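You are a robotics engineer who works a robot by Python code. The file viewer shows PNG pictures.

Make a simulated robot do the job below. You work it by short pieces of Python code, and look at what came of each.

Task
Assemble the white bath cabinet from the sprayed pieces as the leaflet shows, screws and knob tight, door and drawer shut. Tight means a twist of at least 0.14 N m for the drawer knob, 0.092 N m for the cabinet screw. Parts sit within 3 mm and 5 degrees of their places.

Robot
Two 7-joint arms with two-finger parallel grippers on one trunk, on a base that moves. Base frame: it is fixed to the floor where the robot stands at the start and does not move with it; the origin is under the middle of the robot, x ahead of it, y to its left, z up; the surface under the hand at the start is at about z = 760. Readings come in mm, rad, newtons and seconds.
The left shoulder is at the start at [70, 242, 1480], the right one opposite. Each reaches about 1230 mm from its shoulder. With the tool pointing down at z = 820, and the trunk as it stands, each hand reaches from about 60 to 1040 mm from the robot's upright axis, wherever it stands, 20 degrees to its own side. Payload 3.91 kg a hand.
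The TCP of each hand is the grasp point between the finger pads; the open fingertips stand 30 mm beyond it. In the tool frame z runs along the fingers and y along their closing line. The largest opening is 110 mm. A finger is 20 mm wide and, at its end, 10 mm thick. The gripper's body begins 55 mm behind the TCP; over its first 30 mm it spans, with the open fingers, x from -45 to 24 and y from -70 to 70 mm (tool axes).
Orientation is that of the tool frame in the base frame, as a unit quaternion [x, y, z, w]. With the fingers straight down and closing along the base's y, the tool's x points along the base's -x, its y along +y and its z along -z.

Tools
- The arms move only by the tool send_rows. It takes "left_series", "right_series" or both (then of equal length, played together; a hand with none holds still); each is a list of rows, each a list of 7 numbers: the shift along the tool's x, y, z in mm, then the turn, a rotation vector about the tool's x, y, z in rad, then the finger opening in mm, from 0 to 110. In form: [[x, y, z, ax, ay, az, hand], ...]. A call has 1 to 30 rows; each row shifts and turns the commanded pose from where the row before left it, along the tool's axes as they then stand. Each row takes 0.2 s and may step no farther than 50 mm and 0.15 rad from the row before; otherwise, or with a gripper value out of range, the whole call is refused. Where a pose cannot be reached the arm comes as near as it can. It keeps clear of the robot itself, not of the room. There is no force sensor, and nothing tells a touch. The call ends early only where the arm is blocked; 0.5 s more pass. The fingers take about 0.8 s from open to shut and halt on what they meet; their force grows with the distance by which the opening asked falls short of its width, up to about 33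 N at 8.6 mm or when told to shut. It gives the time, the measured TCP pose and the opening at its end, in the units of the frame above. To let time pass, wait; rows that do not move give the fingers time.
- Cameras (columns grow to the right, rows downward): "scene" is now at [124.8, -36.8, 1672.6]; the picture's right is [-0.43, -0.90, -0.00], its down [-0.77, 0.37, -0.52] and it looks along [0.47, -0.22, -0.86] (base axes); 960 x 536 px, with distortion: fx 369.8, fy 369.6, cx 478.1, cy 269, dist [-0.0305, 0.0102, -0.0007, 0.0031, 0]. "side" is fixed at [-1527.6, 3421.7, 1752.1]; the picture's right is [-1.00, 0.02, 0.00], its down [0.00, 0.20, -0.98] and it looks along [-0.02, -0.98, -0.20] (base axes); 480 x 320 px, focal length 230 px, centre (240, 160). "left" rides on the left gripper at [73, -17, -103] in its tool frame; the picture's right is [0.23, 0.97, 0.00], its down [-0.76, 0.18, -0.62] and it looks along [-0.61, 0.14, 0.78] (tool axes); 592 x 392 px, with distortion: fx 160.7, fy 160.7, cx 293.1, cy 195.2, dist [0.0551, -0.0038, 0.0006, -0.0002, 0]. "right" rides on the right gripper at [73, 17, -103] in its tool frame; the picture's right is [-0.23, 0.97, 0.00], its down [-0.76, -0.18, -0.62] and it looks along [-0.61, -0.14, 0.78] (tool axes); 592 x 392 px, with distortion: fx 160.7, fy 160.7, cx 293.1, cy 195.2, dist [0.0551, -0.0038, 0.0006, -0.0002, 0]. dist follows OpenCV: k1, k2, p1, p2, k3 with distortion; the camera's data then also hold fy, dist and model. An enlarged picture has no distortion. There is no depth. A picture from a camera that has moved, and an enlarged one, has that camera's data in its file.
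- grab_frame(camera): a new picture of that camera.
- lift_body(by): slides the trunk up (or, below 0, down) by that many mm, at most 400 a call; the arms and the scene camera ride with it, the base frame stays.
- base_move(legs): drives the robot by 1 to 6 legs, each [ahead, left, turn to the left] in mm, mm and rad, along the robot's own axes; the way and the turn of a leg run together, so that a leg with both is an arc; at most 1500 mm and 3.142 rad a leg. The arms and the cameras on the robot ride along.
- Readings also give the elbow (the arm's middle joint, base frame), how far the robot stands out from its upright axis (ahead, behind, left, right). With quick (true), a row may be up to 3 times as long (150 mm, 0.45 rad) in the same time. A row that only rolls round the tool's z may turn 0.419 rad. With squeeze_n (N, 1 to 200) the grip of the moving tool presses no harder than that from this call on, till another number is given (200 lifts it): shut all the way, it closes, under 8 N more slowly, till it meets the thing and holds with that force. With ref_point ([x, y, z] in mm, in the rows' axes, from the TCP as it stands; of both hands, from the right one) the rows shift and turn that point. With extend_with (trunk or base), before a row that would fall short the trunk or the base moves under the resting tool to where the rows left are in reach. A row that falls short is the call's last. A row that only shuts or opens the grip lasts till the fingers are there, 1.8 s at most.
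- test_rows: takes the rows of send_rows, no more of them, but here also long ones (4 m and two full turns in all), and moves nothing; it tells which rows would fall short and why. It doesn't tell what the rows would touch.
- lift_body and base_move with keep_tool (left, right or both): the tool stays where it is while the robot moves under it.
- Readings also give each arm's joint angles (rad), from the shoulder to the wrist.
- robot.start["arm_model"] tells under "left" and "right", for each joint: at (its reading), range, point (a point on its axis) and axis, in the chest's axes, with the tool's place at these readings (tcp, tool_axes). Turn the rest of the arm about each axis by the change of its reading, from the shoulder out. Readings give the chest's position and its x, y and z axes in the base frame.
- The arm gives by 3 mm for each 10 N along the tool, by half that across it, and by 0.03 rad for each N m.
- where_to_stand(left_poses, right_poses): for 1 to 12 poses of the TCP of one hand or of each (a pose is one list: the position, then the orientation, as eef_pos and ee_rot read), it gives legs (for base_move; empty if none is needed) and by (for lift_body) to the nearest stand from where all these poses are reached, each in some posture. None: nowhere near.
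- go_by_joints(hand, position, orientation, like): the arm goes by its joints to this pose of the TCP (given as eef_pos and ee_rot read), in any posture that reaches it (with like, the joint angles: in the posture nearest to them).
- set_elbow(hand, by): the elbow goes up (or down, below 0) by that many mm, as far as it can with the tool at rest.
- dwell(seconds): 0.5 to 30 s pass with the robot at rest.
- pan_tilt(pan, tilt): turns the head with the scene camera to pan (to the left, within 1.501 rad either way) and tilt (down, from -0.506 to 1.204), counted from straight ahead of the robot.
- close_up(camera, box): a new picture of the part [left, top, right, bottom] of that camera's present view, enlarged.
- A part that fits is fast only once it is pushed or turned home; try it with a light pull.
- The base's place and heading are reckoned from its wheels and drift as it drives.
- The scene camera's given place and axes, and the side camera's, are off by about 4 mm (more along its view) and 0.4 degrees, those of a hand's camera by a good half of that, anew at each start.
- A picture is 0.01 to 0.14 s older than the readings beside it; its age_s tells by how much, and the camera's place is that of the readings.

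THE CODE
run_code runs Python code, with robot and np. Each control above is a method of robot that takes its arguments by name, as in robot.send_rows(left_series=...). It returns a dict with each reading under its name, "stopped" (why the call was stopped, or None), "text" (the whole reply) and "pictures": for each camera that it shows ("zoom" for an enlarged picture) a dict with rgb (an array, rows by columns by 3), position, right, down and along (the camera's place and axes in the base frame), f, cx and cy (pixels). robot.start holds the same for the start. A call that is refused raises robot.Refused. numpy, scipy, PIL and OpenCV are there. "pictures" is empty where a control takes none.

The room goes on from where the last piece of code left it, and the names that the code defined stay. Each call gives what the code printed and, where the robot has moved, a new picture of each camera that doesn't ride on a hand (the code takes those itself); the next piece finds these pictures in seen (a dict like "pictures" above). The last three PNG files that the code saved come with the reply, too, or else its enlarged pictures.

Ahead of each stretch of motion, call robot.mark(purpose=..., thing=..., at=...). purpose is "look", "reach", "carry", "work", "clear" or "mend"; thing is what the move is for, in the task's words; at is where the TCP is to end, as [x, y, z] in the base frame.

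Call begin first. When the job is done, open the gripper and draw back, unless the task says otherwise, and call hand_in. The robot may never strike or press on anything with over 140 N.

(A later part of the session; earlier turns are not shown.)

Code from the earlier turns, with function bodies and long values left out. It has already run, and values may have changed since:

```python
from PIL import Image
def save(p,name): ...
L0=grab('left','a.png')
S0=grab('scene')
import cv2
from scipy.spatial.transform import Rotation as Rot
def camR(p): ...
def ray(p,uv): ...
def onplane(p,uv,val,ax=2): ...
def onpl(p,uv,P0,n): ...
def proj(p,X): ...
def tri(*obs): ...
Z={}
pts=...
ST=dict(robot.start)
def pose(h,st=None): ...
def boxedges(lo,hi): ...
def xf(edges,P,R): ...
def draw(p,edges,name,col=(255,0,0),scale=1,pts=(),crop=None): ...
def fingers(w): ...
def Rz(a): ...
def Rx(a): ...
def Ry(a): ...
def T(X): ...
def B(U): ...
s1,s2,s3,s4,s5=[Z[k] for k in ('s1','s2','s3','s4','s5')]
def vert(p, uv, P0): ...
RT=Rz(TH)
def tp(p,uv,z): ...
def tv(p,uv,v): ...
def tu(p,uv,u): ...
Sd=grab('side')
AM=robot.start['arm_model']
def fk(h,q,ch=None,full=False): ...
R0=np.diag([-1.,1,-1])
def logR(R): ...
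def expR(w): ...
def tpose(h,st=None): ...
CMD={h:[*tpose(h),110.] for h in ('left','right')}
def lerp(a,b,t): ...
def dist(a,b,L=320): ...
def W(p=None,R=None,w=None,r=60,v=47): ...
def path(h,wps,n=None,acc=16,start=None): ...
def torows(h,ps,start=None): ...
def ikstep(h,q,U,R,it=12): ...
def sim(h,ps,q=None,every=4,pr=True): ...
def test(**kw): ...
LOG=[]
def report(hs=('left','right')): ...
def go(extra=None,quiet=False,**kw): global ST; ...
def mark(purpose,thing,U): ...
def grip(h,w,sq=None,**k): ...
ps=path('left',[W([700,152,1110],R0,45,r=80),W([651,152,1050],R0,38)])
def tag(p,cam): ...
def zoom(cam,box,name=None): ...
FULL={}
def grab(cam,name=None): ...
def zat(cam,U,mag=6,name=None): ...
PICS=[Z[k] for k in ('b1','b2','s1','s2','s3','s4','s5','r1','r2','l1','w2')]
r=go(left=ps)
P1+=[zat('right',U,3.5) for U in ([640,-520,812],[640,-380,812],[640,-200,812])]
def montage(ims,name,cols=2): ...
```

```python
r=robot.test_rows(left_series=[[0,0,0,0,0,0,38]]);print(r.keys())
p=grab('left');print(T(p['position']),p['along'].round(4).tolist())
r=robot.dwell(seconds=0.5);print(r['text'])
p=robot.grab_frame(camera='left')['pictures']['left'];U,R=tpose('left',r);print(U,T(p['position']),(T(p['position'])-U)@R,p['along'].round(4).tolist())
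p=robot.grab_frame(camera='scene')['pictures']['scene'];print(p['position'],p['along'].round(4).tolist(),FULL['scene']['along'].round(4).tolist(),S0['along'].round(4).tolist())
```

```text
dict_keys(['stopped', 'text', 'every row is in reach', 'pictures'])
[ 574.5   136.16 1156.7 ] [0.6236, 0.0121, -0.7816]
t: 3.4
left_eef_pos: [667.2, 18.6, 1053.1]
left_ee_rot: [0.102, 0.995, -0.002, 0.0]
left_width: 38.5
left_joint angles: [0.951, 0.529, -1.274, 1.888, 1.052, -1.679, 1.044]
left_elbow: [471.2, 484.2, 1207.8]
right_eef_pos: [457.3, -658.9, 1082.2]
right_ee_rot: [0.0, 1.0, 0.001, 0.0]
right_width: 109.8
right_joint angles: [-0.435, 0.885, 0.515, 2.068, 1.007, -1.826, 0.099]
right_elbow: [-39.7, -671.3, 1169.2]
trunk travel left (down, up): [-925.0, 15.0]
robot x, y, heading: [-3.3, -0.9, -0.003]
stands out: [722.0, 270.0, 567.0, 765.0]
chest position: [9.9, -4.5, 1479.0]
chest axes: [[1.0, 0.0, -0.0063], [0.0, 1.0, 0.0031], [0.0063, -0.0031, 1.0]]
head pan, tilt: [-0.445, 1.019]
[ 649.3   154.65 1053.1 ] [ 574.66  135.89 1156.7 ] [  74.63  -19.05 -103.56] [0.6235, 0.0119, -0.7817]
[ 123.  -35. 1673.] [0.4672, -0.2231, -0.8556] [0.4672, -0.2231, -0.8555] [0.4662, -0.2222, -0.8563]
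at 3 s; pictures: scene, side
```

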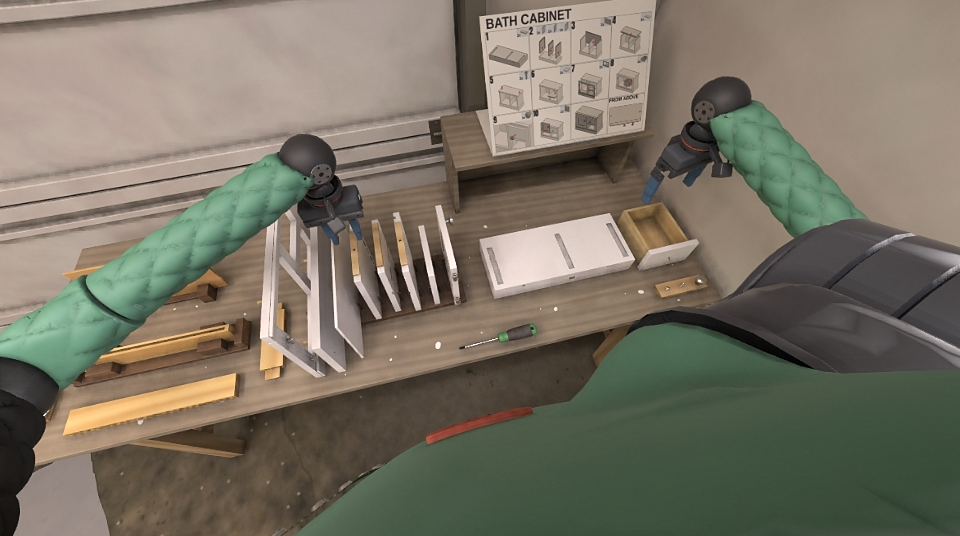

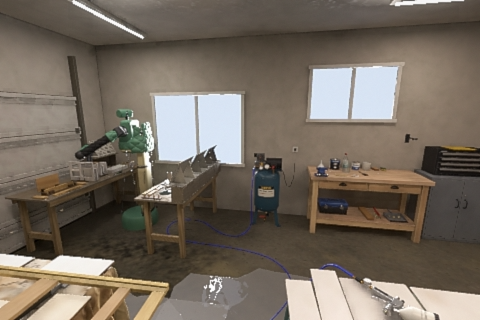

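```python
from scipy.ndimage import map_coordinates, gaussian_filter
PAR={};SIG={}
def par(n,v,s):
    if n not in PAR: PAR[n]=np.atleast_1d(np.array(v,float));SIG[n]=(PAR[n].copy(),np.ones(len(PAR[n]))*s)
for c,(a,b) in dict(scene=(4,.007),left=(2.5,.004),right=(2.5,.004),side=(5,.007)).items(): par('cam_'+c,[0]*6,np.array([a]*3+[b]*3))
MOUNT={}
for h,sg in (('left',-1),('right',1)):
    M=np.array([[-0.226*sg,-0.763,-0.6056],[0.9741,-0.1768*sg,-0.1412*sg],[0.0005*sg,-0.6219,0.7831]]);u_,s_,v_=np.linalg.svd(M);MOUNT[h]=(np.array([73,17.*sg,-103]),u_@v_)
def nomcam(p):
    if '_n' not in p: p['_n']=(T(p['position']),RT.T@camR(p))
    return p['_n']
TOOLS={}
def regtool(p):
    if p['cam'] in MOUNT:
        C,Rc=nomcam(p);t,M=MOUNT[p['cam']];R=Rc@M.T;TOOLS[(p['cam'],p['shot'])]=(C-R@t,R)
def toolat(h,shot,Q=None):
    Q=Q or PAR;U,R=TOOLS[(h,shot)];k='n_%s_%d'%(h,shot)
    if k in Q: return U+Q[k][:3],expR(Q[k][3:])@R
    return U,R
def campose(p,Q=None):
    Q=Q or PAR;C,R=nomcam(p);k='n_%s_%d'%(p['cam'],p['shot'])
    if k in Q:
        E=expR(Q[k][3:]);c0=TOOLS[(p['cam'],p['shot'])][0] if p['cam'] in MOUNT else C
        C=c0+Q[k][:3]+E@(C-c0);R=E@R
    d=Q['cam_'+p['cam']];return C+R@d[:3],R@expR(d[3:])
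def cal(p):
    C,R=campose(p);q=dict(p);q['position']=B(C);M=RT@R;q['right'],q['down'],q['along']=M.T;q.pop('_n',None);return q
def pj(p,X,CR):
    c=(X-CR[0])@CR[1];return c[...,:2]/c[...,2:]*p['f']+np.array([p['cx'],p['cy']]),c[...,2]
def E(lo,hi): return [np.array(e) for e in boxedges(lo,hi)]
def rect(u0,u1,v0,v1,z): return [np.array(e,float) for e in ([[u0,v0,z],[u1,v0,z]],[[u0,v1,z],[u1,v1,z]],[[u0,v0,z],[u0,v1,z]],[[u1,v0,z],[u1,v1,z]])]
par('d_base',[170.5,402,52,14.5,136.5,181,-20,15.5],3) # D,W,H,slot u0,u1,side v,mid v,slot width
par('d_side',[171,14.6,200,15,134.5,8,151.5],3) # D,t,H,ten u0,u1,tenon h,div depth
par('d_back',[357,5.5,200],3);par('d_top',[403,18,171],3);par('d_shelf',[152,14.5,152],3);par('d_door',[191,14.5,188],3);par('d_frame',[402,15.5,272],3)
def m_base(Q):
    D,Wd,H,a,b,sv,mv,sw=Q['d_base'];bx=[([0,-Wd/2,-H],[D,Wd/2,0])];e=E(*bx[0])
    for v in (sv,mv,-sv): e+=rect(a,b,v-sw/2,v+sw/2,0)
    return np.array(e),bx
def m_side(Q,div=False):
    D,t,H,a,b,th,Dd=Q['d_side'];D=Dd if div else D
    bx=[([0,-t/2,0],[D,t/2,H]),([a,-t/2,H],[b,t/2,H+th]),([a,-t/2,-th],[b,t/2,0])]
    return np.array(E(*bx[0])),bx
def m_plate(k):
    def f(Q):
        a,t,H=Q[k];bx=[([-a/2,-t/2,0],[a/2,t/2,H])];return np.array(E(*bx[0])),bx
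    return f
MOD=dict(base=m_base,Lside=m_side,Rside=m_side,div=lambda Q:m_side(Q,True),**{k:m_plate('d_'+k) for k in ('back','top','shelf','door','frame')})
def ppose(key,p=None,Q=None):
    # key 'part@place' : pose in table frame, or in a hand if place starts with left/right
    Q=Q or PAR;x=Q[key];P,R=x[:3],expR(x[3:])@RB.get(key,np.eye(3));pl=key.split('@')[1]
    for h in ('left','right'):
        if pl.startswith(h):
            U,Rt=toolat(h,p['shot'],Q);return U+Rt@P,Rt@R
    return P,R
RB={}
def newpose(key,P,R=None,sp=5,sr=(.02,.02,.02)):
    PAR.pop(key,None);RB[key]=np.eye(3) if R is None else R;par(key,[*P,0,0,0],np.r_[np.ones(3)*sp,sr])
newpose('base@0',[559.6,-361.2,812],sr=(.0002,.0002,.02))
for k,P in dict(Lside=[565.5,152,780],div=[576,99.3,780],Rside=[566.5,47,780],back=[651.5,204.6,772],top=[651.4,256.6,772],shelf=[652.4,-5.7,772],door=[657.5,-58,772],frame=[650.3,312.5,772]).items(): newpose(k+'@rack',P,sr=(.02,.0005,.02))
WORLD=['base@0']+[k+'@rack' for k in ('Lside','div','Rside','back','top','shelf','door','frame')]
def grboxes(w): return [([-11,w/2-1,-55],[11,w/2+18,31]),([-11,-w/2-18,-55],[11,-w/2+1,31]),([-47,-80,-250],[30,80,-52])]
def blocked(C,X,P,R,lo,hi,m=0.6):
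    o=(C-P)@R;d=(X-P)@R-o;lo=np.array(lo)+m;hi=np.array(hi)-m
    with np.errstate(all='ignore'): t1=(lo-o)/d;t2=(hi-o)/d
    a=np.minimum(t1,t2).max(1);b=np.maximum(t1,t2).min(1);return (a<b)&(a<1)&(b>0)
def visedges(p,key,world,step=12):
    CR=campose(p);P,R=ppose(key,p);ed=MOD[key.split('@')[0]](PAR)[0]@R.T+P;H,Wd=p['rgb'].shape[:2];out=[]
    occ=[(*ppose(k,p),b) for k in world for b in MOD[k.split('@')[0]](PAR)[1]]
    for h in ('left','right'):
        U,Rt=TOOLS.get((h,p['shot']),p['tool'][h]);occ+=[(U,Rt,b) for b in grboxes(p['w'][h])]
    for i,(a,b) in enumerate(ed):
        L=np.linalg.norm(b-a);t=np.linspace(min(2/L,.2),1-min(2/L,.2),max(4,int(L/1.5)));X=a+t[:,None]*(b-a)
        uv,z=pj(p,X,CR);ok=(z>20)&(uv[:,0]>8)&(uv[:,0]<Wd-8)&(uv[:,1]>8)&(uv[:,1]<H-8)
        if not ok.any(): continue
        for P_,R_,bx in occ: ok&=~blocked(CR[0],X,P_,R_,*bx)
        idx=[];last=None
        for j in np.where(ok)[0]:
            if last is None or np.linalg.norm(uv[j]-uv[last])>=step: idx.append(j);last=j
        if idx:
            d=pj(p,X[idx]+(b-a)/L*.5,CR)[0]-uv[idx];d/=np.linalg.norm(d,axis=1)[:,None];out.append((i,uv[idx],d,z[idx]))
    return out
def detect(p,key,world,mm=3,thr=4,maxn=10):
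    if '_g' not in p: p['_g']=gaussian_filter(p['rgb'].astype(np.float32),(0.8,0.8,0))
    I=[];UV=[]
    for i,uv,d,z in visedges(p,key,world):
        if len(uv)>maxn: j=np.linspace(0,len(uv)-1,maxn).astype(int);uv,d,z=uv[j],d[j],z[j]
        for q,dd,zz in zip(uv,d,z):
            k=max(2.5,mm*p['f']/zz);s=np.arange(-k-1,k+1.01,.5);n=np.array([-dd[1],dd[0]])
            xy=q+s[:,None,None]*n+np.arange(-3,4)[None,:,None]*dd
            pr=np.stack([map_coordinates(p['_g'][...,c],[xy[...,1],xy[...,0]],order=1,mode='nearest').mean(1) for c in range(3)],1)
            g=np.linalg.norm(pr[2:]-pr[:-2],axis=1)/np.sqrt(3);ss=s[1:-1];j=int((g*np.exp(-.5*(ss/k)**2)).argmax())
            while 0<j<len(g)-1 and max(g[j-1],g[j+1])>g[j]: j+=1 if g[j+1]>g[j-1] else -1
            if j in(0,len(g)-1) or g[j]<thr: continue
            o=.5*(g[j-1]-g[j+1])/(g[j-1]-2*g[j]+g[j+1]-1e-9);I.append(i);UV.append(q+n*(ss[j]+.5*o))
    return np.array(I,int),np.array(UV)
EOBS={};POBS=[]
def addpics(pics,world,keys=None,mm=3):
    for p in pics: regtool(p)
    for p in pics:
        p['world']=list(world);p['keys']=list(keys or world)
        par('n_%s_%d'%(p['cam'],p['shot']),[0]*6,np.array([.4]*3+[.0007]*3))
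        for k in p['keys']:
            I,UV=detect(p,k,world,mm)
            if len(I): EOBS[(id(p),k)]=(p,k,I,UV)
            else: EOBS.pop((id(p),k),None)
def eres(o,Q):
    p,k,I,UV=o;CR=campose(p,Q);P,R=ppose(k,p,Q);ed=((MOD[k.split('@')[0]](Q)[0][I]@R.T+P)-CR[0])@CR[1]
    n=np.cross(ed[:,0],ed[:,1]);n/=np.linalg.norm(n[:,:2],axis=1)[:,None]
    x=np.c_[(UV-[p['cx'],p['cy']])/p['f'],np.ones(len(UV))]
    zz=np.abs(ed[:,:,2]).mean(1)
    return (n*x).sum(1)*p['f']/np.hypot(1.0,0.35*p['f']/np.maximum(zz,60))
def pres(o,Q):
    p,uv,fn,sg,deps=o;return (pj(p,fn(Q),campose(p,Q))[0]-uv)/sg
def deps_of(o):
    p=o[0];d={'cam_'+p['cam'],'n_%s_%d'%(p['cam'],p['shot'])}
    if len(o)==4:
        k=o[1];pt=k.split('@')[0];d|={k,'d_'+dict(Lside='side',Rside='side',div='side').get(pt,pt)}
        for h in('left','right'):
            if k.split('@')[1].startswith(h): d.add('n_%s_%d'%(h,p['shot']))
    else: d|=set(o[4])
    return d
def solve(free=None,it=6,pr=True):
    global COV,IDX
    free=[k for k in (free or PAR) if k in PAR];IDX={};n=0
    for k in free: IDX[k]=n;n+=len(PAR[k])
    obs=[o for o in list(EOBS.values())+POBS if deps_of(o)&set(free)]
    for _ in range(it):
        H=np.zeros((n,n));g=np.zeros(n);allr=[]
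        for k in free:
            i=IDX[k];m=len(PAR[k]);H[i:i+m,i:i+m]+=np.diag(1/SIG[k][1]**2);g[i:i+m]+=(PAR[k]-SIG[k][0])/SIG[k][1]**2
        for o in obs:
            f=eres if len(o)==4 else pres;r0=f(o,PAR);cols=[];J=[];allr.append(r0)
            for k in deps_of(o):
                if k not in IDX: continue
                for j in range(len(PAR[k])):
                    e=min(1e-2,SIG[k][1][j]*1e-2);PAR[k][j]+=e;J.append((f(o,PAR)-r0)/e);PAR[k][j]-=e;cols.append(IDX[k]+j)
            J=np.array(J).T;w=1/(1+(r0/1.5)**2)*(0.3 if len(o)==4 else 1)
            H[np.ix_(cols,cols)]+=J.T@(J*w[:,None]);g[cols]+=J.T@(w*r0)
        dx=-np.linalg.solve(H,g)
        for k in free: PAR[k]+=dx[IDX[k]:IDX[k]+len(PAR[k])]
    COV=np.linalg.inv(H);a=np.abs(np.concatenate(allr))
    if pr: print('n',len(a),'median',np.median(a).round(2),'>3:',(a>3).mean().round(2))
def show(*ks):
    for k in ks or PAR:
        x=PAR[k].copy();s=np.sqrt(np.diag(COV))[IDX[k]:IDX[k]+len(x)] if k in IDX else 0*x
        if len(x)==6 and not k.startswith('d_'): x[3:]*=1000;s[3:]*=1000
        print(k,x.round(1),'+-',s.round(1))
def over(p,keys=None,world=None):
    im=np.ascontiguousarray(p['rgb'].copy());world=world or p.get('world',WORLD)
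    for k in keys or p.get('keys',world):
        for i,uv,d,z in visedges(p,k,world,step=5):
            for q in uv: cv2.circle(im,tuple((q*16).round().astype(int)),10,(255,0,0),-1,cv2.LINE_AA,4)
    return im
for p in PICS+P1+[Z[k] for k in Z if k[0]=='f']: regtool(p)
par('d_grip',[22,27,48,-62,10,30],np.array([5,5,5,5,1,.7]))
def toolpt(h,p,loc):
    def fn(Q):
        U,R=toolat(h,p['shot'],Q);return U+R@np.array(loc(Q['d_grip']))
    return fn
def addtool(h,p,uv,loc,sg=1.5): POBS.append((p,np.array(uv,float),toolpt(h,p,loc),sg,['d_grip','n_%s_%d'%(h,p['shot'])]))
scr=lambda i,s:(lambda g:[g[0],s*g[i],g[3]])
tip=lambda sx,sy,w:(lambda g:[sx*g[4],sy*w/2,g[5]])
for h,k,uv,loc in [('left','f8',(217,182),scr(2,-1)),('left','f8',(429,213),scr(1,-1)),('left','f9',(811-592,170),scr(1,1)),('left','f9',(977-592,194),scr(2,1)),('right','f10',(155,603-393),scr(2,-1)),('right','f10',(320,579-393),scr(1,-1)),('right','f11',(739-592,622-393),scr(1,1)),('right','f11',(950-592,591-393),scr(2,1)),
  ('left','f1',(320,255),scr(2,1)),('left','f1',(378.5,238),scr(1,1)),('left','f1',(576,182),scr(2,-1)),('right','f2',(455,298),scr(2,1)),('right','f2',(504,279),scr(1,1)),('right','f2',(619,231),scr(1,-1)),('right','f2',(666,213),scr(2,-1))]: addtool(h,Z[k],uv,loc,3 if k not in('f1','f2') else 1)
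for h,k,uv,loc in [('right','f4',(264,156),tip(1,-1,109.8)),('right','f4',(296,211),tip(-1,-1,109.8)),('right','f5',(774-592,77),tip(1,1,109.8)),('right','f5',(774-592,165),tip(-1,1,109.8)),('left','f6',(381,456-393),tip(1,-1,109.8)),('left','f6',(382,534-393),tip(-1,-1,109.8)),('left','f7',(781-592,488-393),tip(1,1,109.8)),('left','f7',(743-592,556-393),tip(-1,1,109.8)),('right','f2',(491,338),tip(-1,-1,109.8)),('right','f2',(527,371),tip(1,-1,109.8))]: addtool(h,Z[k],uv,loc,2)
for h in('left','right'): par('n_%s_0'%h,[0]*6,np.array([.4]*3+[.0007]*3))
par('n_scene_0',[0]*6,np.array([.4]*3+[.0007]*3))
solve(['cam_scene','cam_left','cam_right','d_grip']);show('cam_scene','cam_left','cam_right','d_grip')
print([pres(o,PAR).round(1).tolist() for o in POBS])
```

```text
n 50 median 0.22 >3: 0.0
cam_scene [-0.4  1.3  5.8 -1.  -1.4  6.2] +- [2.5 2.5 1.1 3.2 2.4 0.9]
cam_left [-1.2  0.6  0.  -0.3 -0.2  1.5] +- [0.3 0.6 0.6 3.1 2.6 2.4]
cam_right [ 1.4 -1.   0.   0.3  1.2  0.4] +- [0.3 0.6 0.6 3.1 2.6 2.4]
d_grip [ 22.6  25.1  45.7 -62.3   9.6  29.8] +- [0.4 0.2 0.2 0.7 0.2 0.6]
[[-0.1, 0.0], [-0.1, 0.1], [0.1, -0.0], [0.1, 0.1], [-0.1, 0.0], [-0.2, -0.0], [-0.1, 0.1], [0.3, 0.1], [-0.1, -0.3], [0.3, 0.0], [-0.2, 0.2], [0.3, 0.5], [-0.4, -0.2], [0.0, 0.7], [-0.6, -0.2], [0.9, -0.7], [0.2, 0.4], [-0.4, 0.4], [-0.1, -0.6], [0.8, -0.2], [0.1, -0.2], [-0.5, -0.5], [-0.2, 0.7], [1.1, -0.7], [0.6, -0.6]]
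at 3 s; pictures: none, as the robot has not moved
```

```python
def tp(p,uv,z): return T(onplane(cal(p),uv,z))
def tv(p,uv,v): return T(onpl(cal(p),uv,B([0,v,0]),RT[:,1]))
def tu(p,uv,u): return T(onpl(cal(p),uv,B([u,0,0]),RT[:,0]))
def ttri(*obs):
    X,e=tri(*[(cal(p),uv) for p,uv in obs]);return T(X).round(1),e
for k,v in pts.items(): print(k,ttri(*v))
print(ttri((s1,(145,329)),(P1[0],(265,323))),ttri((s1,(422,274)),(P1[2],(249,733-393))),ttri((s1,(146,523)),(P1[0],(360,40))),ttri((s1,(289,469)),(P1[0],(160,30))),ttri((s1,(631,67)),(P1[3],(701-592,576-393))))
print(ttri((s4,(595,177)),(Z['l1'],(202,241))),ttri((s4,(482,207)),(Z['l1'],(215,281))),ttri((s4,(241,66)),(Z['l1'],(321,362))))
```

```text
BL (array([ 726.7, -158. ,  810.8]), [0.4, 0.4])
FL (array([ 558.1, -157.8,  809.7]), [0.3, 0.3])
BR (array([ 726.5, -557.6,  809.7]), [0.3, 0.3])
FR (array([ 556.9, -556.8,  809.6]), [0.1, 0.1])
sL_bl (array([ 693.4, -170.5,  809.9]), [0.5, 0.5])
sL_fr (array([ 572.6, -185.3,  809. ]), [0.4, 0.4])
sR_fr (array([ 571.6, -544.7,  810. ]), [0.1, 0.1])
sR_bl (array([ 692.4, -530.6,  809.4]), [0.4, 0.4])
sM_fl (array([ 572.1, -369.8,  809.5]), [0.2, 0.2])
(array([640.1, 149.8, 994.1]), [0.3, 0.3]) (array([641.7,  47.3, 991. ]), [0.3, 0.3]) (array([562.8, 157.6, 984.5]), [0.3, 0.3]) (array([572.7, 105.9, 984.6]), [0.2, 0.2]) (array([746.3, -49.7, 963.6]), [0.4, 0.4])
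(array([820.7, 205.7, 981.7]), [2.5, 2.5]) (array([848.7, 263.3, 947.3]), [0.8, 0.8]) (array([ 848.1,  316.8, 1045.9]), [0.1, 0.1])
at 3 s; pictures: none, as the robot has not moved
```

```python
def setpar(n,v,s): PAR.pop(n,None);par(n,v,s)
setpar('d_base',[169,399.5,50,14.5,135.5,179.5,-20,15],2);setpar('d_side',[169,14.5,202,15,134,8,149.5],2);setpar('d_back',[354,5.5,202],3);setpar('d_top',[400,17.8,170],3);setpar('d_shelf',[151,14.4,151],3);setpar('d_door',[189,14.4,189],3);setpar('d_frame',[400,15.5,272],3)
newpose('base@0',[557.5,-357.4,809.8],sr=(.0002,.0002,.02))
for k,P in dict(Lside=[562.5,150.3,782],div=[572.7,98.7,782],Rside=[563.5,47,782],back=[647,202.5,774],top=[647.5,254.5,774],shelf=[648.4,-5,774],door=[652.5,-57,774],frame=[647,309.5,774]).items(): newpose(k+'@rack',P,sr=(.02,.001,.02))
ALL=PICS+P1
for mm in (3,2,1.2):
    addpics(ALL,WORLD,mm=mm);solve(it=4)
show()
montage([over(p) for p in (Z['b1'],Z['s1'],Z['s2'],Z['s3'])],'a.png');montage([over(p) for p in P1[:4]+P1[-2:]],'b.png')
```

```text
n 4156 median 0.18 >3: 0.02
n 4183 median 0.16 >3: 0.0
n 4181 median 0.16 >3: 0.0
cam_scene [-0.4 -0.   5.4 -3.2 -0.8  5.3] +- [1.1 1.  0.9 1.1 1.1 0.8]
cam_left [-1.4  1.   0.4  3.9  2.3  0.9] +- [0.2 0.4 0.6 1.1 1.2 0.9]
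cam_right [ 1.3 -0.7  0.4  3.3  2.2  1.8] +- [0.2 0.4 0.6 1.3 1.  1. ]
cam_side [0. 0. 0. 0. 0. 0.] +- [5. 5. 5. 7. 7. 7.]
d_grip [ 22.6  25.   45.5 -62.2   9.6  30. ] +- [0.3 0.2 0.2 0.7 0.2 0.6]
n_left_0 [-0.6 -0.2 -0.2 -0.3  0.2  0.1] +- [0.3 0.3 0.3 0.6 0.6 0.7]
n_right_0 [-0.  -0.2  0.2  0.3  0.1 -0.1] +- [0.3 0.3 0.3 0.6 0.6 0.6]
n_scene_0 [ 0.  -0.1  0.   0.1  0.  -0. ] +- [0.4 0.3 0.3 0.5 0.6 0.5]
d_base [169.5 399.9  49.9  14.2 135.1 179.9 -20.   15.7] +- [0.2 0.3 0.5 0.2 0.3 0.2 0.1 0.1]
d_side [169.5  14.6 199.6  15.  134.    8.  149.6] +- [0.3 0.1 0.6 2.  2.  2.  0.4]
d_back [353.1   5.6 199.5] +- [0.6 0.1 1.4]
d_top [399.1  17.6 170.4] +- [0.6 0.2 1.5]
d_shelf [151.5  15.2 149.6] +- [0.5 0.1 1.2]
d_door [189.4  14.8 185.6] +- [0.4 0.1 0.6]
d_frame [398.5  16.2 270.7] +- [0.6 0.2 1.6]
base@0 [ 556.9 -357.5  809.8    0.    -0.    -3.3] +- [0.4 0.3 0.8 0.2 0.2 0.9]
Lside@rack [563.  151.3 783.1   0.5  -0.2  -3.1] +- [0.5 0.4 1.  1.1 0.9 1.2]
div@rack [572.7  99.3 782.9   1.    0.   -2.8] +- [0.4 0.4 0.9 1.1 0.9 1.3]
Rside@rack [562.7  47.5 783.    0.8  -0.1  -3.6] +- [0.4 0.4 1.  1.1 0.9 1.3]
back@rack [648.  203.3 775.5   2.3  -0.1  -2.9] +- [0.5 0.5 1.5 1.9 0.9 1.2]
top@rack [648.1 255.1 775.6   1.5   0.   -3.2] +- [0.6 0.7 1.7 2.8 1.  1.3]
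shelf@rack [647.7  -4.8 776.5   0.3   0.2  -2.5] +- [0.5 0.3 1.4 1.4 1.  1.5]
door@rack [652.9 -56.8 775.6   0.9   0.3  -3.3] +- [0.4 0.3 0.9 1.2 0.9 1.4]
frame@rack [648.4 311.2 774.1   5.3   0.1  -3.4] +- [0.6 0.8 1.8 2.3 0.9 1.4]
n_left_1 [ 0.5  0.5 -0.1  0.3 -0.1  0.1] +- [0.3 0.3 0.3 0.6 0.7 0.6]
n_scene_1 [ 0.   0.  -0.1 -0.   0.  -0. ] +- [0.4 0.3 0.3 0.5 0.6 0.5]
n_right_1 [ 0.1 -0.1  0.1  0.   0.1  0. ] +- [0.3 0.3 0.3 0.6 0.7 0.6]
at 3 s; pictures: a.png, b.png
```

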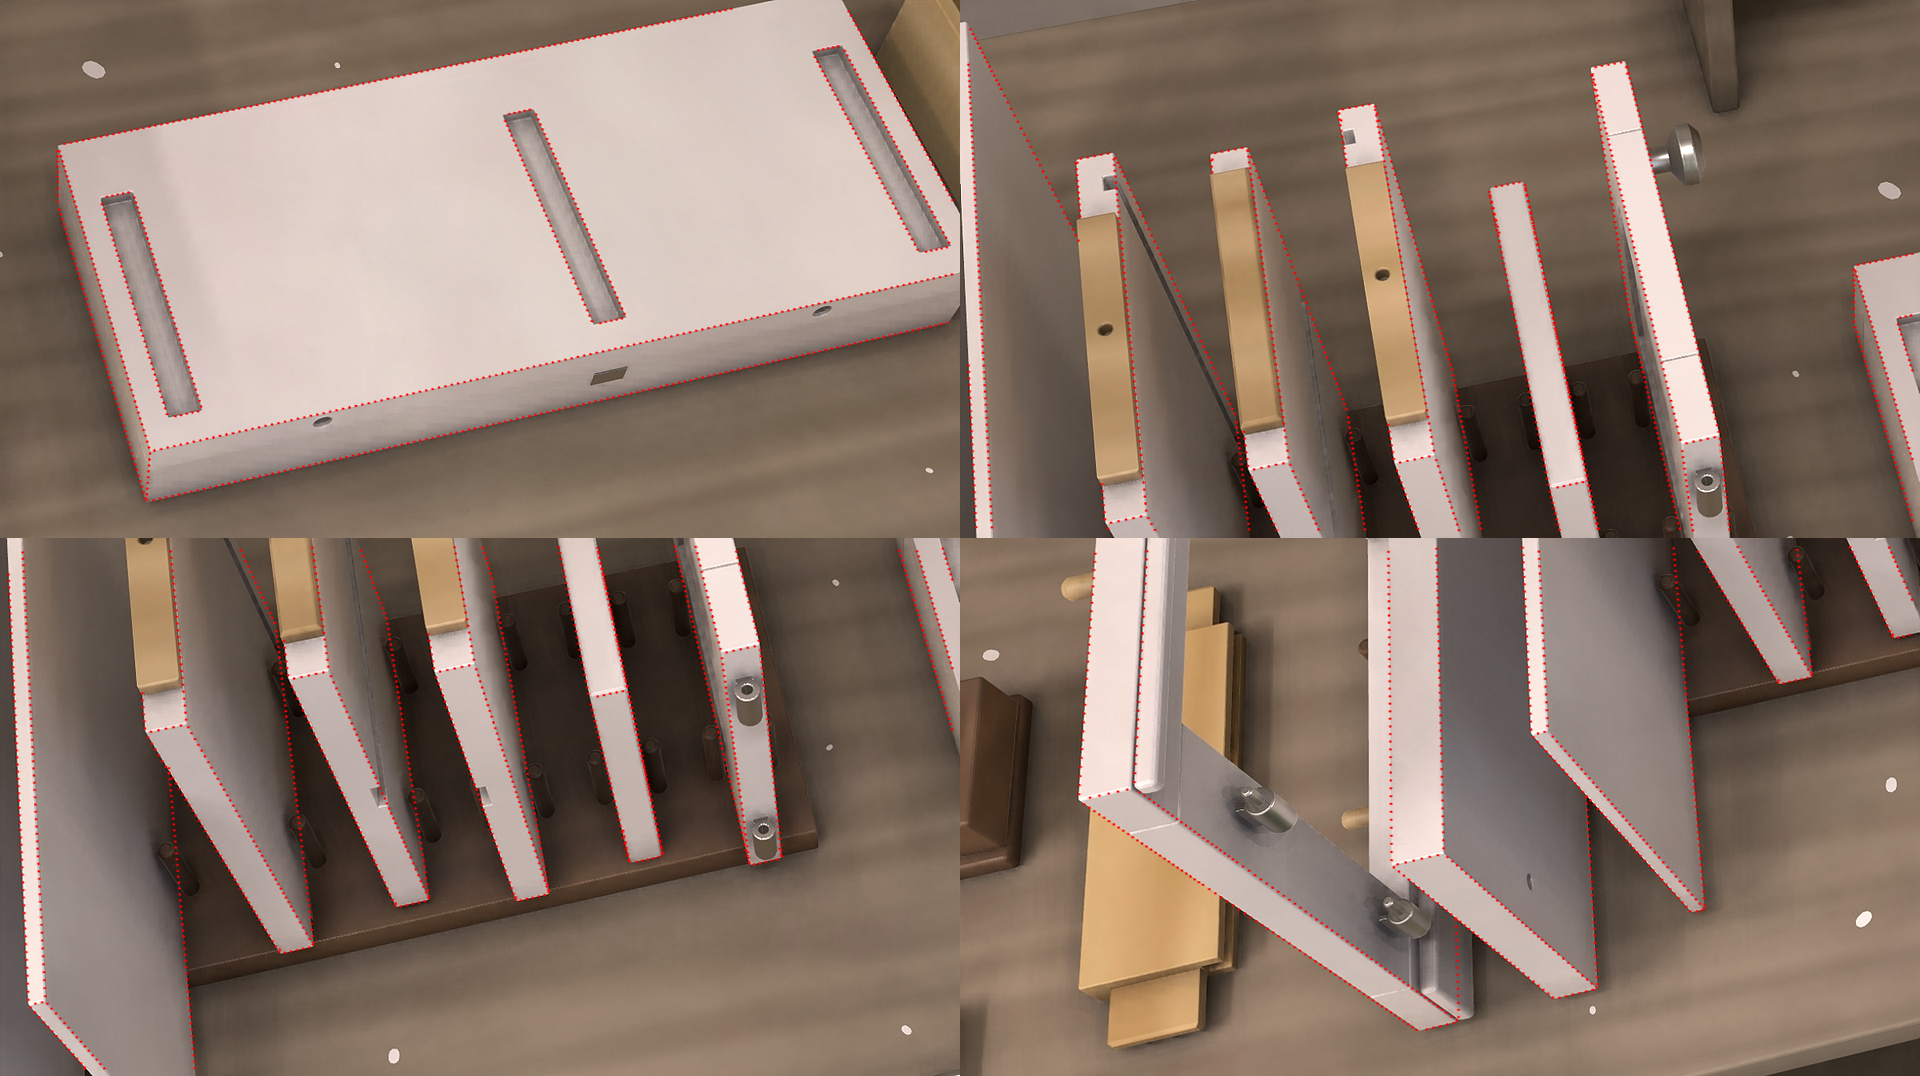

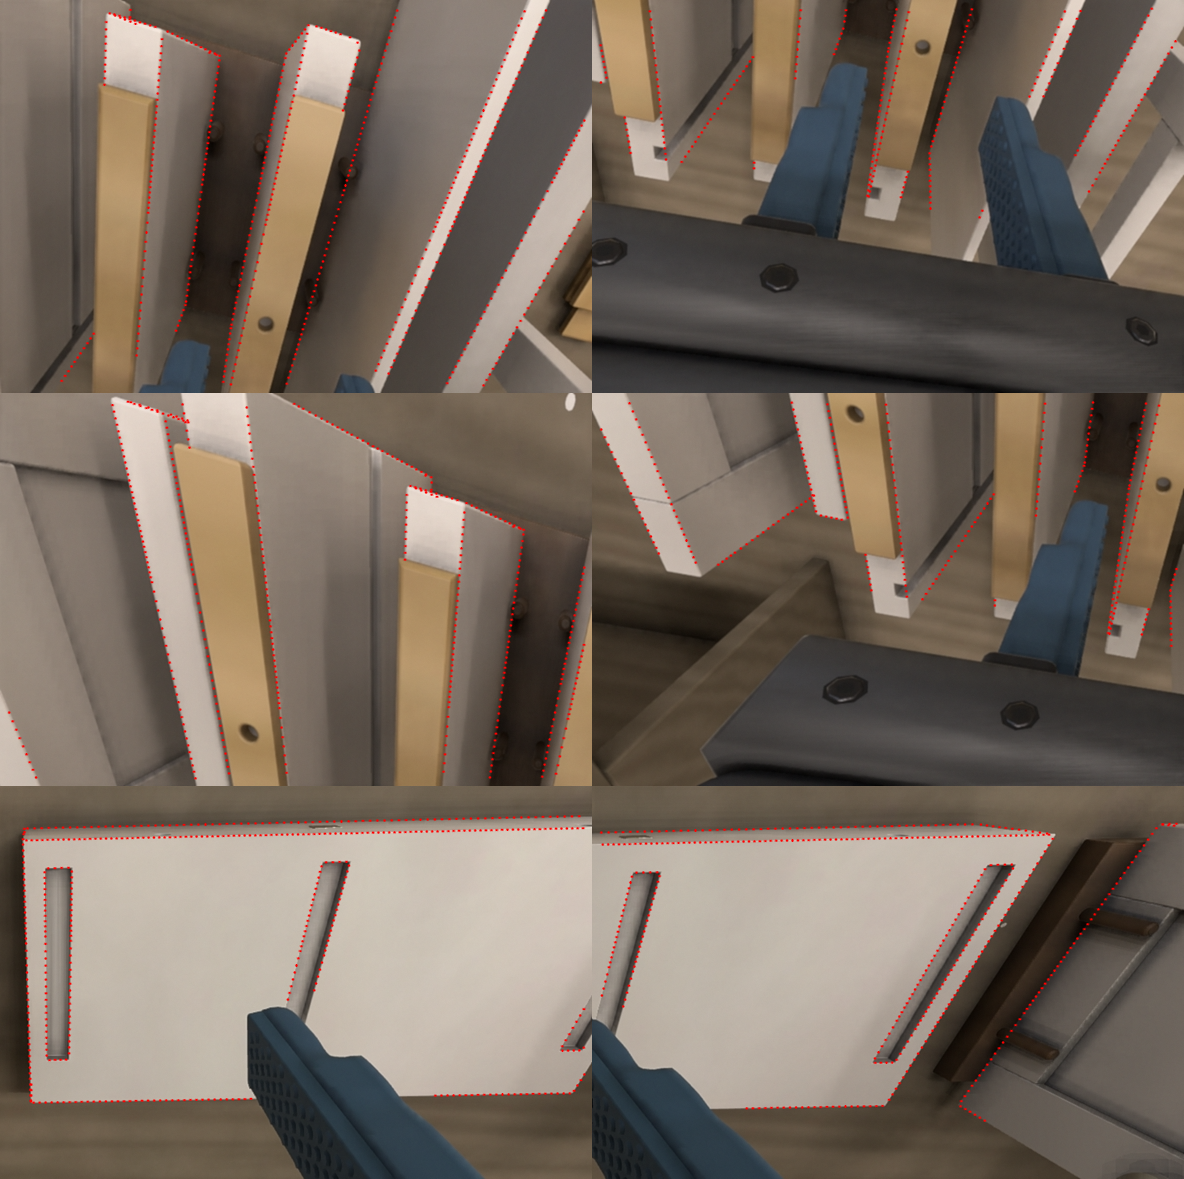

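```python
def meas(h):
    p=grab(h);regtool(p);return toolat(h,p['shot'])
def sync(h):
    U,R=meas(h);CMD[h]=[U.copy(),R.copy(),CMD[h][2]];return U,R
def report(hs=('left','right')):
    for h in hs:
        U,R=meas(h);print(h,'at',U.round(1),'err',(U-CMD[h][0]).round(1),'mrad',(1000*logR(R@CMD[h][1].T)).round(0),'read-cam',(tpose(h)[0]-U).round(1),'w',ST[h+'_width'],'q',np.round(ST[h+'_joint angles'],2),'elb',T(ST[h+'_elbow']).round())
YAW=Rz(-.0033)
sync('left');print(CMD['left'])
mark('reach','left side panel',[648,151,965])
go(left=path('left',[W([648,151.1,965],YAW@R0,34,v=35)]))
grip('left',0)
P2=[zat('left',U,3) for U in ([590,152,980],[600,60,980],[650,-50,950],[650,260,960])]+[zat('scene',U,6) for U in ([650,152,1000],[600,100,850])]
montage([over(p) for p in P2[:4]],'a.png');save(P2[4],'b.png')
```

```text
[array([ 648.48,  153.11, 1053.78]), array([[-1., -0.,  0.],
       [-0.,  1., -0.],
       [-0., -0., -1.]]), 38.0]
t 4.7 rows 5
left at [647.9 150.9 963.8] err [-0.1 -0.2 -1.2] mrad [-0.  1.  4.] read-cam [ 1.6 -0.7 -0.5] w 34.4 q [ 0.88  0.51 -1.33  1.8   0.97 -1.57  1.  ] elb [ 348.  557. 1178.]
t 5.5 rows 1
left at [647.5 150.8 963.7] err [-0.5 -0.3 -1.3] mrad [0. 3. 5.] read-cam [ 2.  -1.  -0.7] w 14.9 q [ 0.88  0.51 -1.33  1.79  0.97 -1.57  1.  ] elb [ 345.  558. 1176.]
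at 6 s; pictures: scene, side, a.png, b.png
```

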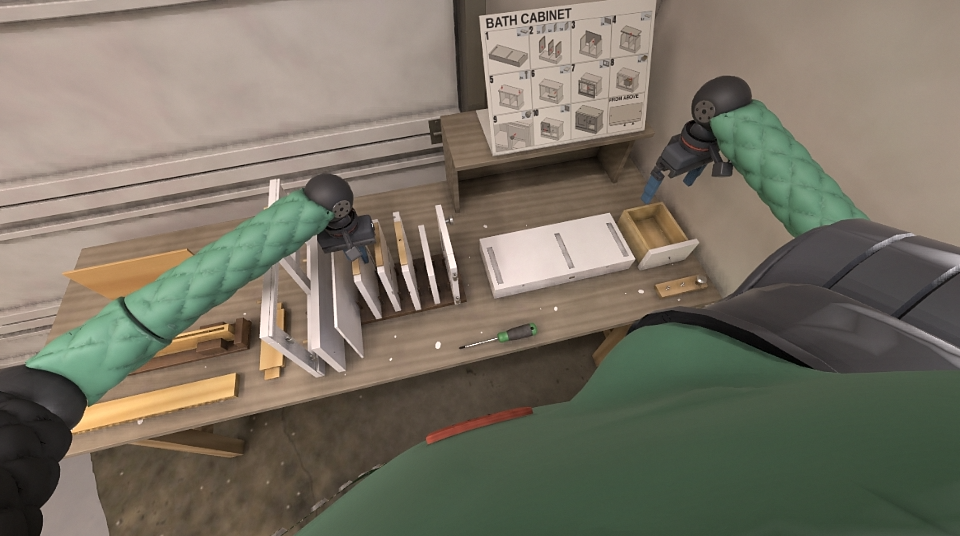

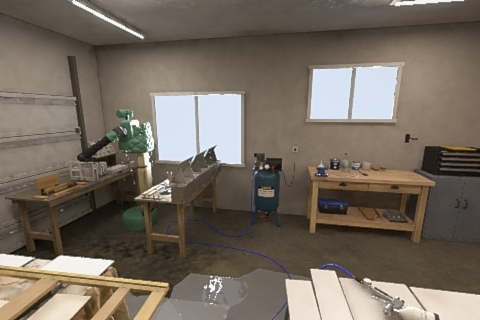

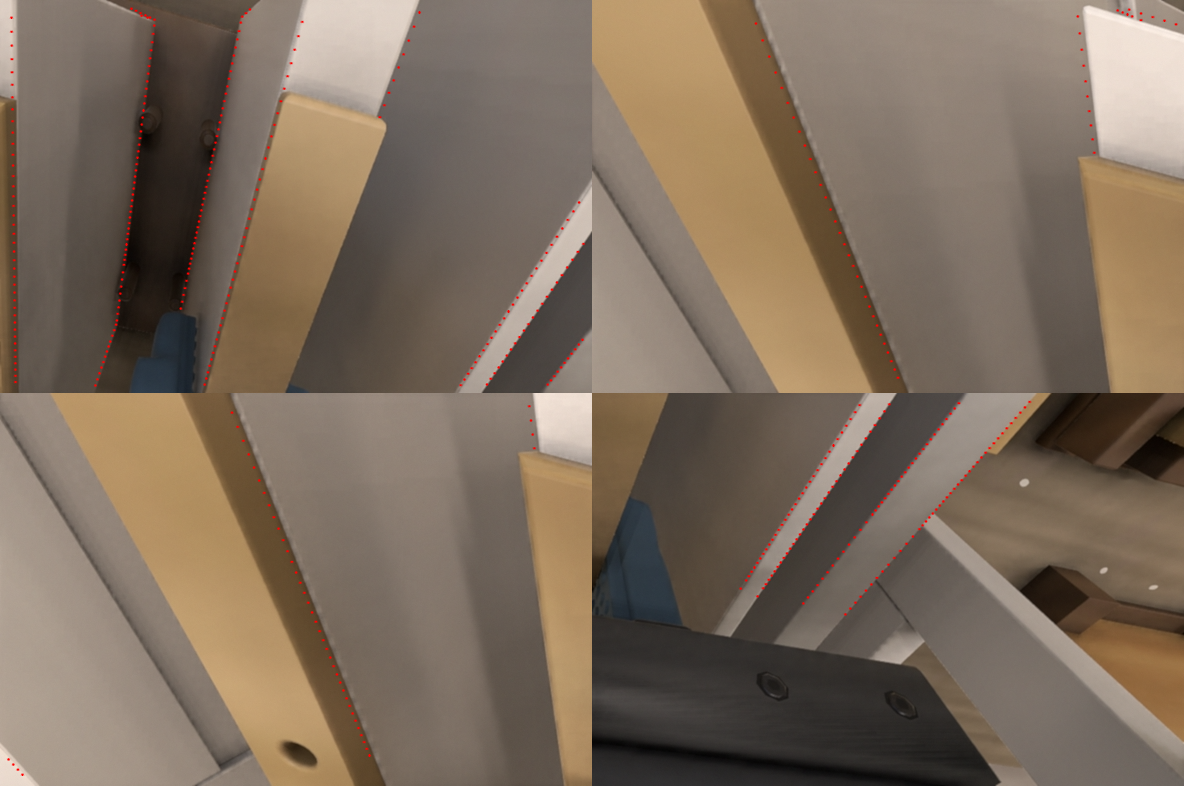

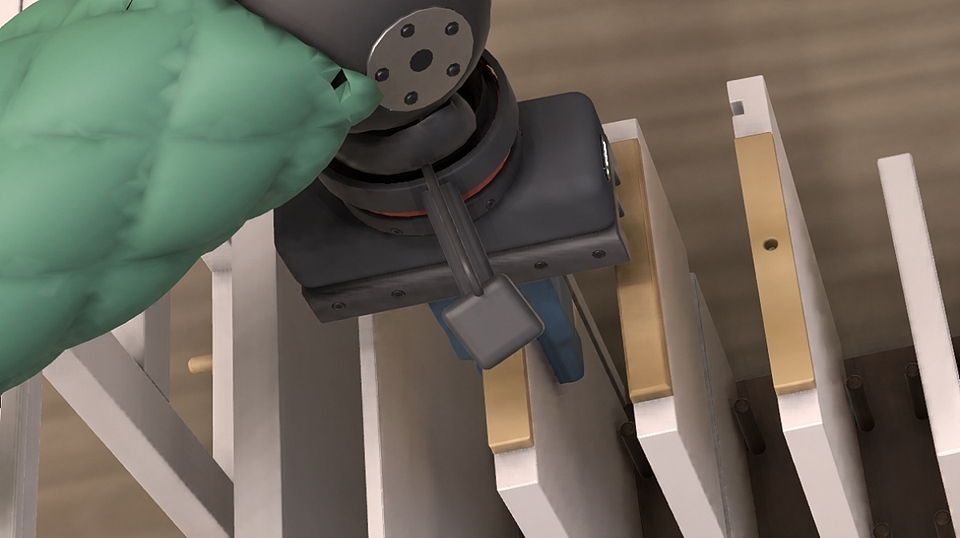

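```python
def m_side(Q,div=False):
    D,t,H,a,b,th,Dd=Q['d_side'];D=Dd if div else D
    bx=[([0,-t/2,0],[D,t/2,H]),([a,-t/2,H],[b,t/2,H+th]),([a,-t/2,-th],[b,t/2,0])]
    return np.array(E(*bx[0])+rect(a,b,-t/2,t/2,H+th)+rect(a,b,-t/2,t/2,-th)),bx
MOD.update(Lside=m_side,Rside=m_side,div=lambda Q:m_side(Q,True))
def take(part,h,tagn='',sp=1.5,sr=.01):
    old=[k for k in WORLD if k.startswith(part+'@')][0];U,R=meas(h);P,Rp=ppose(old,FULL[h]);key=part+'@'+h+tagn
    newpose(key,R.T@(P-U),R.T@Rp,sp=sp,sr=(sr,)*3);WORLD[WORLD.index(old)]=key;return key
def rel(key): x=PAR[key];return x[:3],expR(x[3:])@RB[key]
def toolfor(key,P,R):
    p,r=rel(key);Rt=R@r.T;return P-Rt@p,Rt
def inbase(loc,bk=None):
    P,R=ppose(bk or [k for k in WORLD if k.startswith('base@')][0]);return P+R@np.array(loc,float),R
k=take('Lside','left')
for mm in (2,1.2): addpics(ALL+P2,None,mm=mm) if 0 else None
for p in ALL: addpics([p],p['world'],p['keys'],1.5)
for mm in (2,1.2): addpics(P2,WORLD,mm=mm);solve(it=3)
show('cam_scene','cam_left','cam_right','d_side','base@0',k,'n_left_1','n_left_3','n_left_0')
P,R=inbase([0,180,22]);Ut,Rt=toolfor(k,P,R);print(Ut)
sync('left');U=CMD['left'][0]
ps=path('left',[W(U+[0,0,55],None,r=0,v=30)|dict(r=10),W([U[0],U[1],1235],Rt,r=45),W([Ut[0],Ut[1],1235],Rt,r=90),W(Ut,Rt,v=40)])
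print(len(ps));
for b in ps: print(b[0].round(),end=' ')
sim('left',ps);
```

```text
n 5951 median 0.19 >3: 0.0
n 6002 median 0.19 >3: 0.0
cam_scene [-0.7  0.3  5.5 -2.9 -0.6  5.2] +- [1.  0.9 0.8 1.  1.  0.8]
cam_left [-1.4  1.   0.4  3.6  2.5  1.5] +- [0.2 0.4 0.6 1.  1.1 0.9]
cam_right [ 1.4 -0.7  0.4  3.2  2.   1.8] +- [0.2 0.4 0.6 1.2 1.  1. ]
d_side [169.5  14.8 199.2  15.  134.5   6.  149.8] +- [0.3 0.  0.5 0.1 0.3 0.1 0.4]
base@0 [ 557.  -357.5  809.7    0.    -0.    -3.4] +- [0.4 0.3 0.8 0.2 0.2 0.9]
Lside@left [ 83.5   0.4 181.   -1.5  -0.4  -4.4] +- [0.6 0.3 0.8 1.4 2.7 2. ]
n_left_1 [ 0.6  0.6 -0.2  0.4 -0.2  0.2] +- [0.3 0.2 0.2 0.6 0.6 0.6]
n_left_3 [-0.1 -0.2  0.3  0.1  0.1 -0.2] +- [0.3 0.2 0.3 0.6 0.7 0.7]
n_left_0 [-0.5 -0.1 -0.4 -0.4  0.1  0.1] +- [0.3 0.3 0.3 0.6 0.6 0.7]
[ 641.71 -177.88 1012.41]
21
[647. 151. 971.] [647. 151. 993.] [ 647.  151. 1024.] [ 647.  151. 1065.] [ 647.  151. 1110.] [ 647.  151. 1155.] [ 647.  150. 1200.] [ 647.  123. 1233.] [ 646.   78. 1235.] [ 645.   33. 1235.] [ 645.  -12. 1235.] [ 644.  -57. 1235.] [ 643. -102. 1234.] [ 642. -143. 1222.] [ 642. -169. 1192.] [ 642. -178. 1154.] [ 642. -178. 1116.] [ 642. -178. 1077.] [ 642. -178. 1042.] [ 642. -178. 1020.] [ 642. -178. 1012.] 3 [ 647.  151. 1065.] [ 0.97  0.53 -1.27  1.9   1.07 -1.71  1.06] elb [ 367.  571. 1214.] wr [ 639.  154. 1262.] 
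7 [ 647.  123. 1233.] [ 1.12  0.46 -1.16  1.98  1.27 -1.9   1.17] elb [ 423.  552. 1278.] wr [ 639.  127. 1430.] 
11 [ 644.  -57. 1235.] [ 1.15  0.15 -1.23  1.84  1.22 -1.92  1.35] elb [ 497.  400. 1272.] wr [ 636.  -53. 1432.] 
15 [ 642. -178. 1154.] [ 1.1  -0.03 -1.35  1.65  1.11 -1.82  1.37] elb [ 504.  297. 1243.] wr [ 634. -174. 1351.] 
19 [ 642. -178. 1020.] [ 0.99 -0.02 -1.46  1.56  0.99 -1.67  1.3 ] elb [ 474.  299. 1190.] wr [ 634. -174. 1217.] 
20 [ 642. -178. 1012.] [ 0.99 -0.02 -1.47  1.55  0.99 -1.66  1.3 ] elb [ 472.  299. 1187.] wr [ 633. -174. 1209.]
at 6 s; pictures: none, as the robot has not moved
```

```python
ps=path('left',[W(U+[0,0,55],None,r=10,v=30),W([U[0],U[1],1215],Rt,r=45),W([Ut[0],Ut[1],1215],Rt,r=100),W(Ut,Rt,v=40)])
print(robot.test_rows(left_series=torows('left',ps))['text'])
mark('carry','left side panel',Ut)
go(left=ps)
P3=[zat('scene',U_,6) for U_ in ([600,-177,830],[640,-177,980],[640,-450,812])]+[zat('right',[630,-177,830],4),zat('right',[630,-177,950],3),zat('left',[600,-190,830],4),zat('left',[570,-177,1030],2.5),zat('left',[640,-330,812],2.5)]
for mm in (3,1.5): addpics(P3,WORLD,['base@0',k],mm=mm);solve([k]+[n for n in PAR if n.startswith('n_') and n.endswith('_%d'%len(LOG))],it=3)
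def diff(key,P,R,p):
    Pp,Rp=ppose(key,p);print('part - goal',((Pp-P)@R).round(2),'mrad',(1000*logR(R.T@Rp)).round(1))
show(k);diff(k,P,R,P3[0])
montage([over(p) for p in P3[:2]],'a.png');montage([over(p) for p in P3[3:7]],'b.png')
```

```text
every row is in reach
t 10.1 rows 20
left at [ 641.2 -180.  1010.5] err [-0.5 -2.1 -1.9] mrad [ 1.  2. -5.] read-cam [0.4 1.9 0.4] w 14.9 q [ 1.1  -0.01 -1.58  1.55  1.09 -1.55  1.35] elb [ 498.  308. 1235.]
n 1078 median 0.29 >3: 0.02
n 1100 median 0.29 >3: 0.0
Lside@left [ 83.6   0.4 181.2  -0.9   0.6  -4.6] +- [0.2 0.1 0.2 0.6 1.1 1.2]
part - goal [-0.27 -0.04 -2.09] mrad [ 0.3  2.7 -5.4]
at 10 s; pictures: scene, side, a.png, b.png
```

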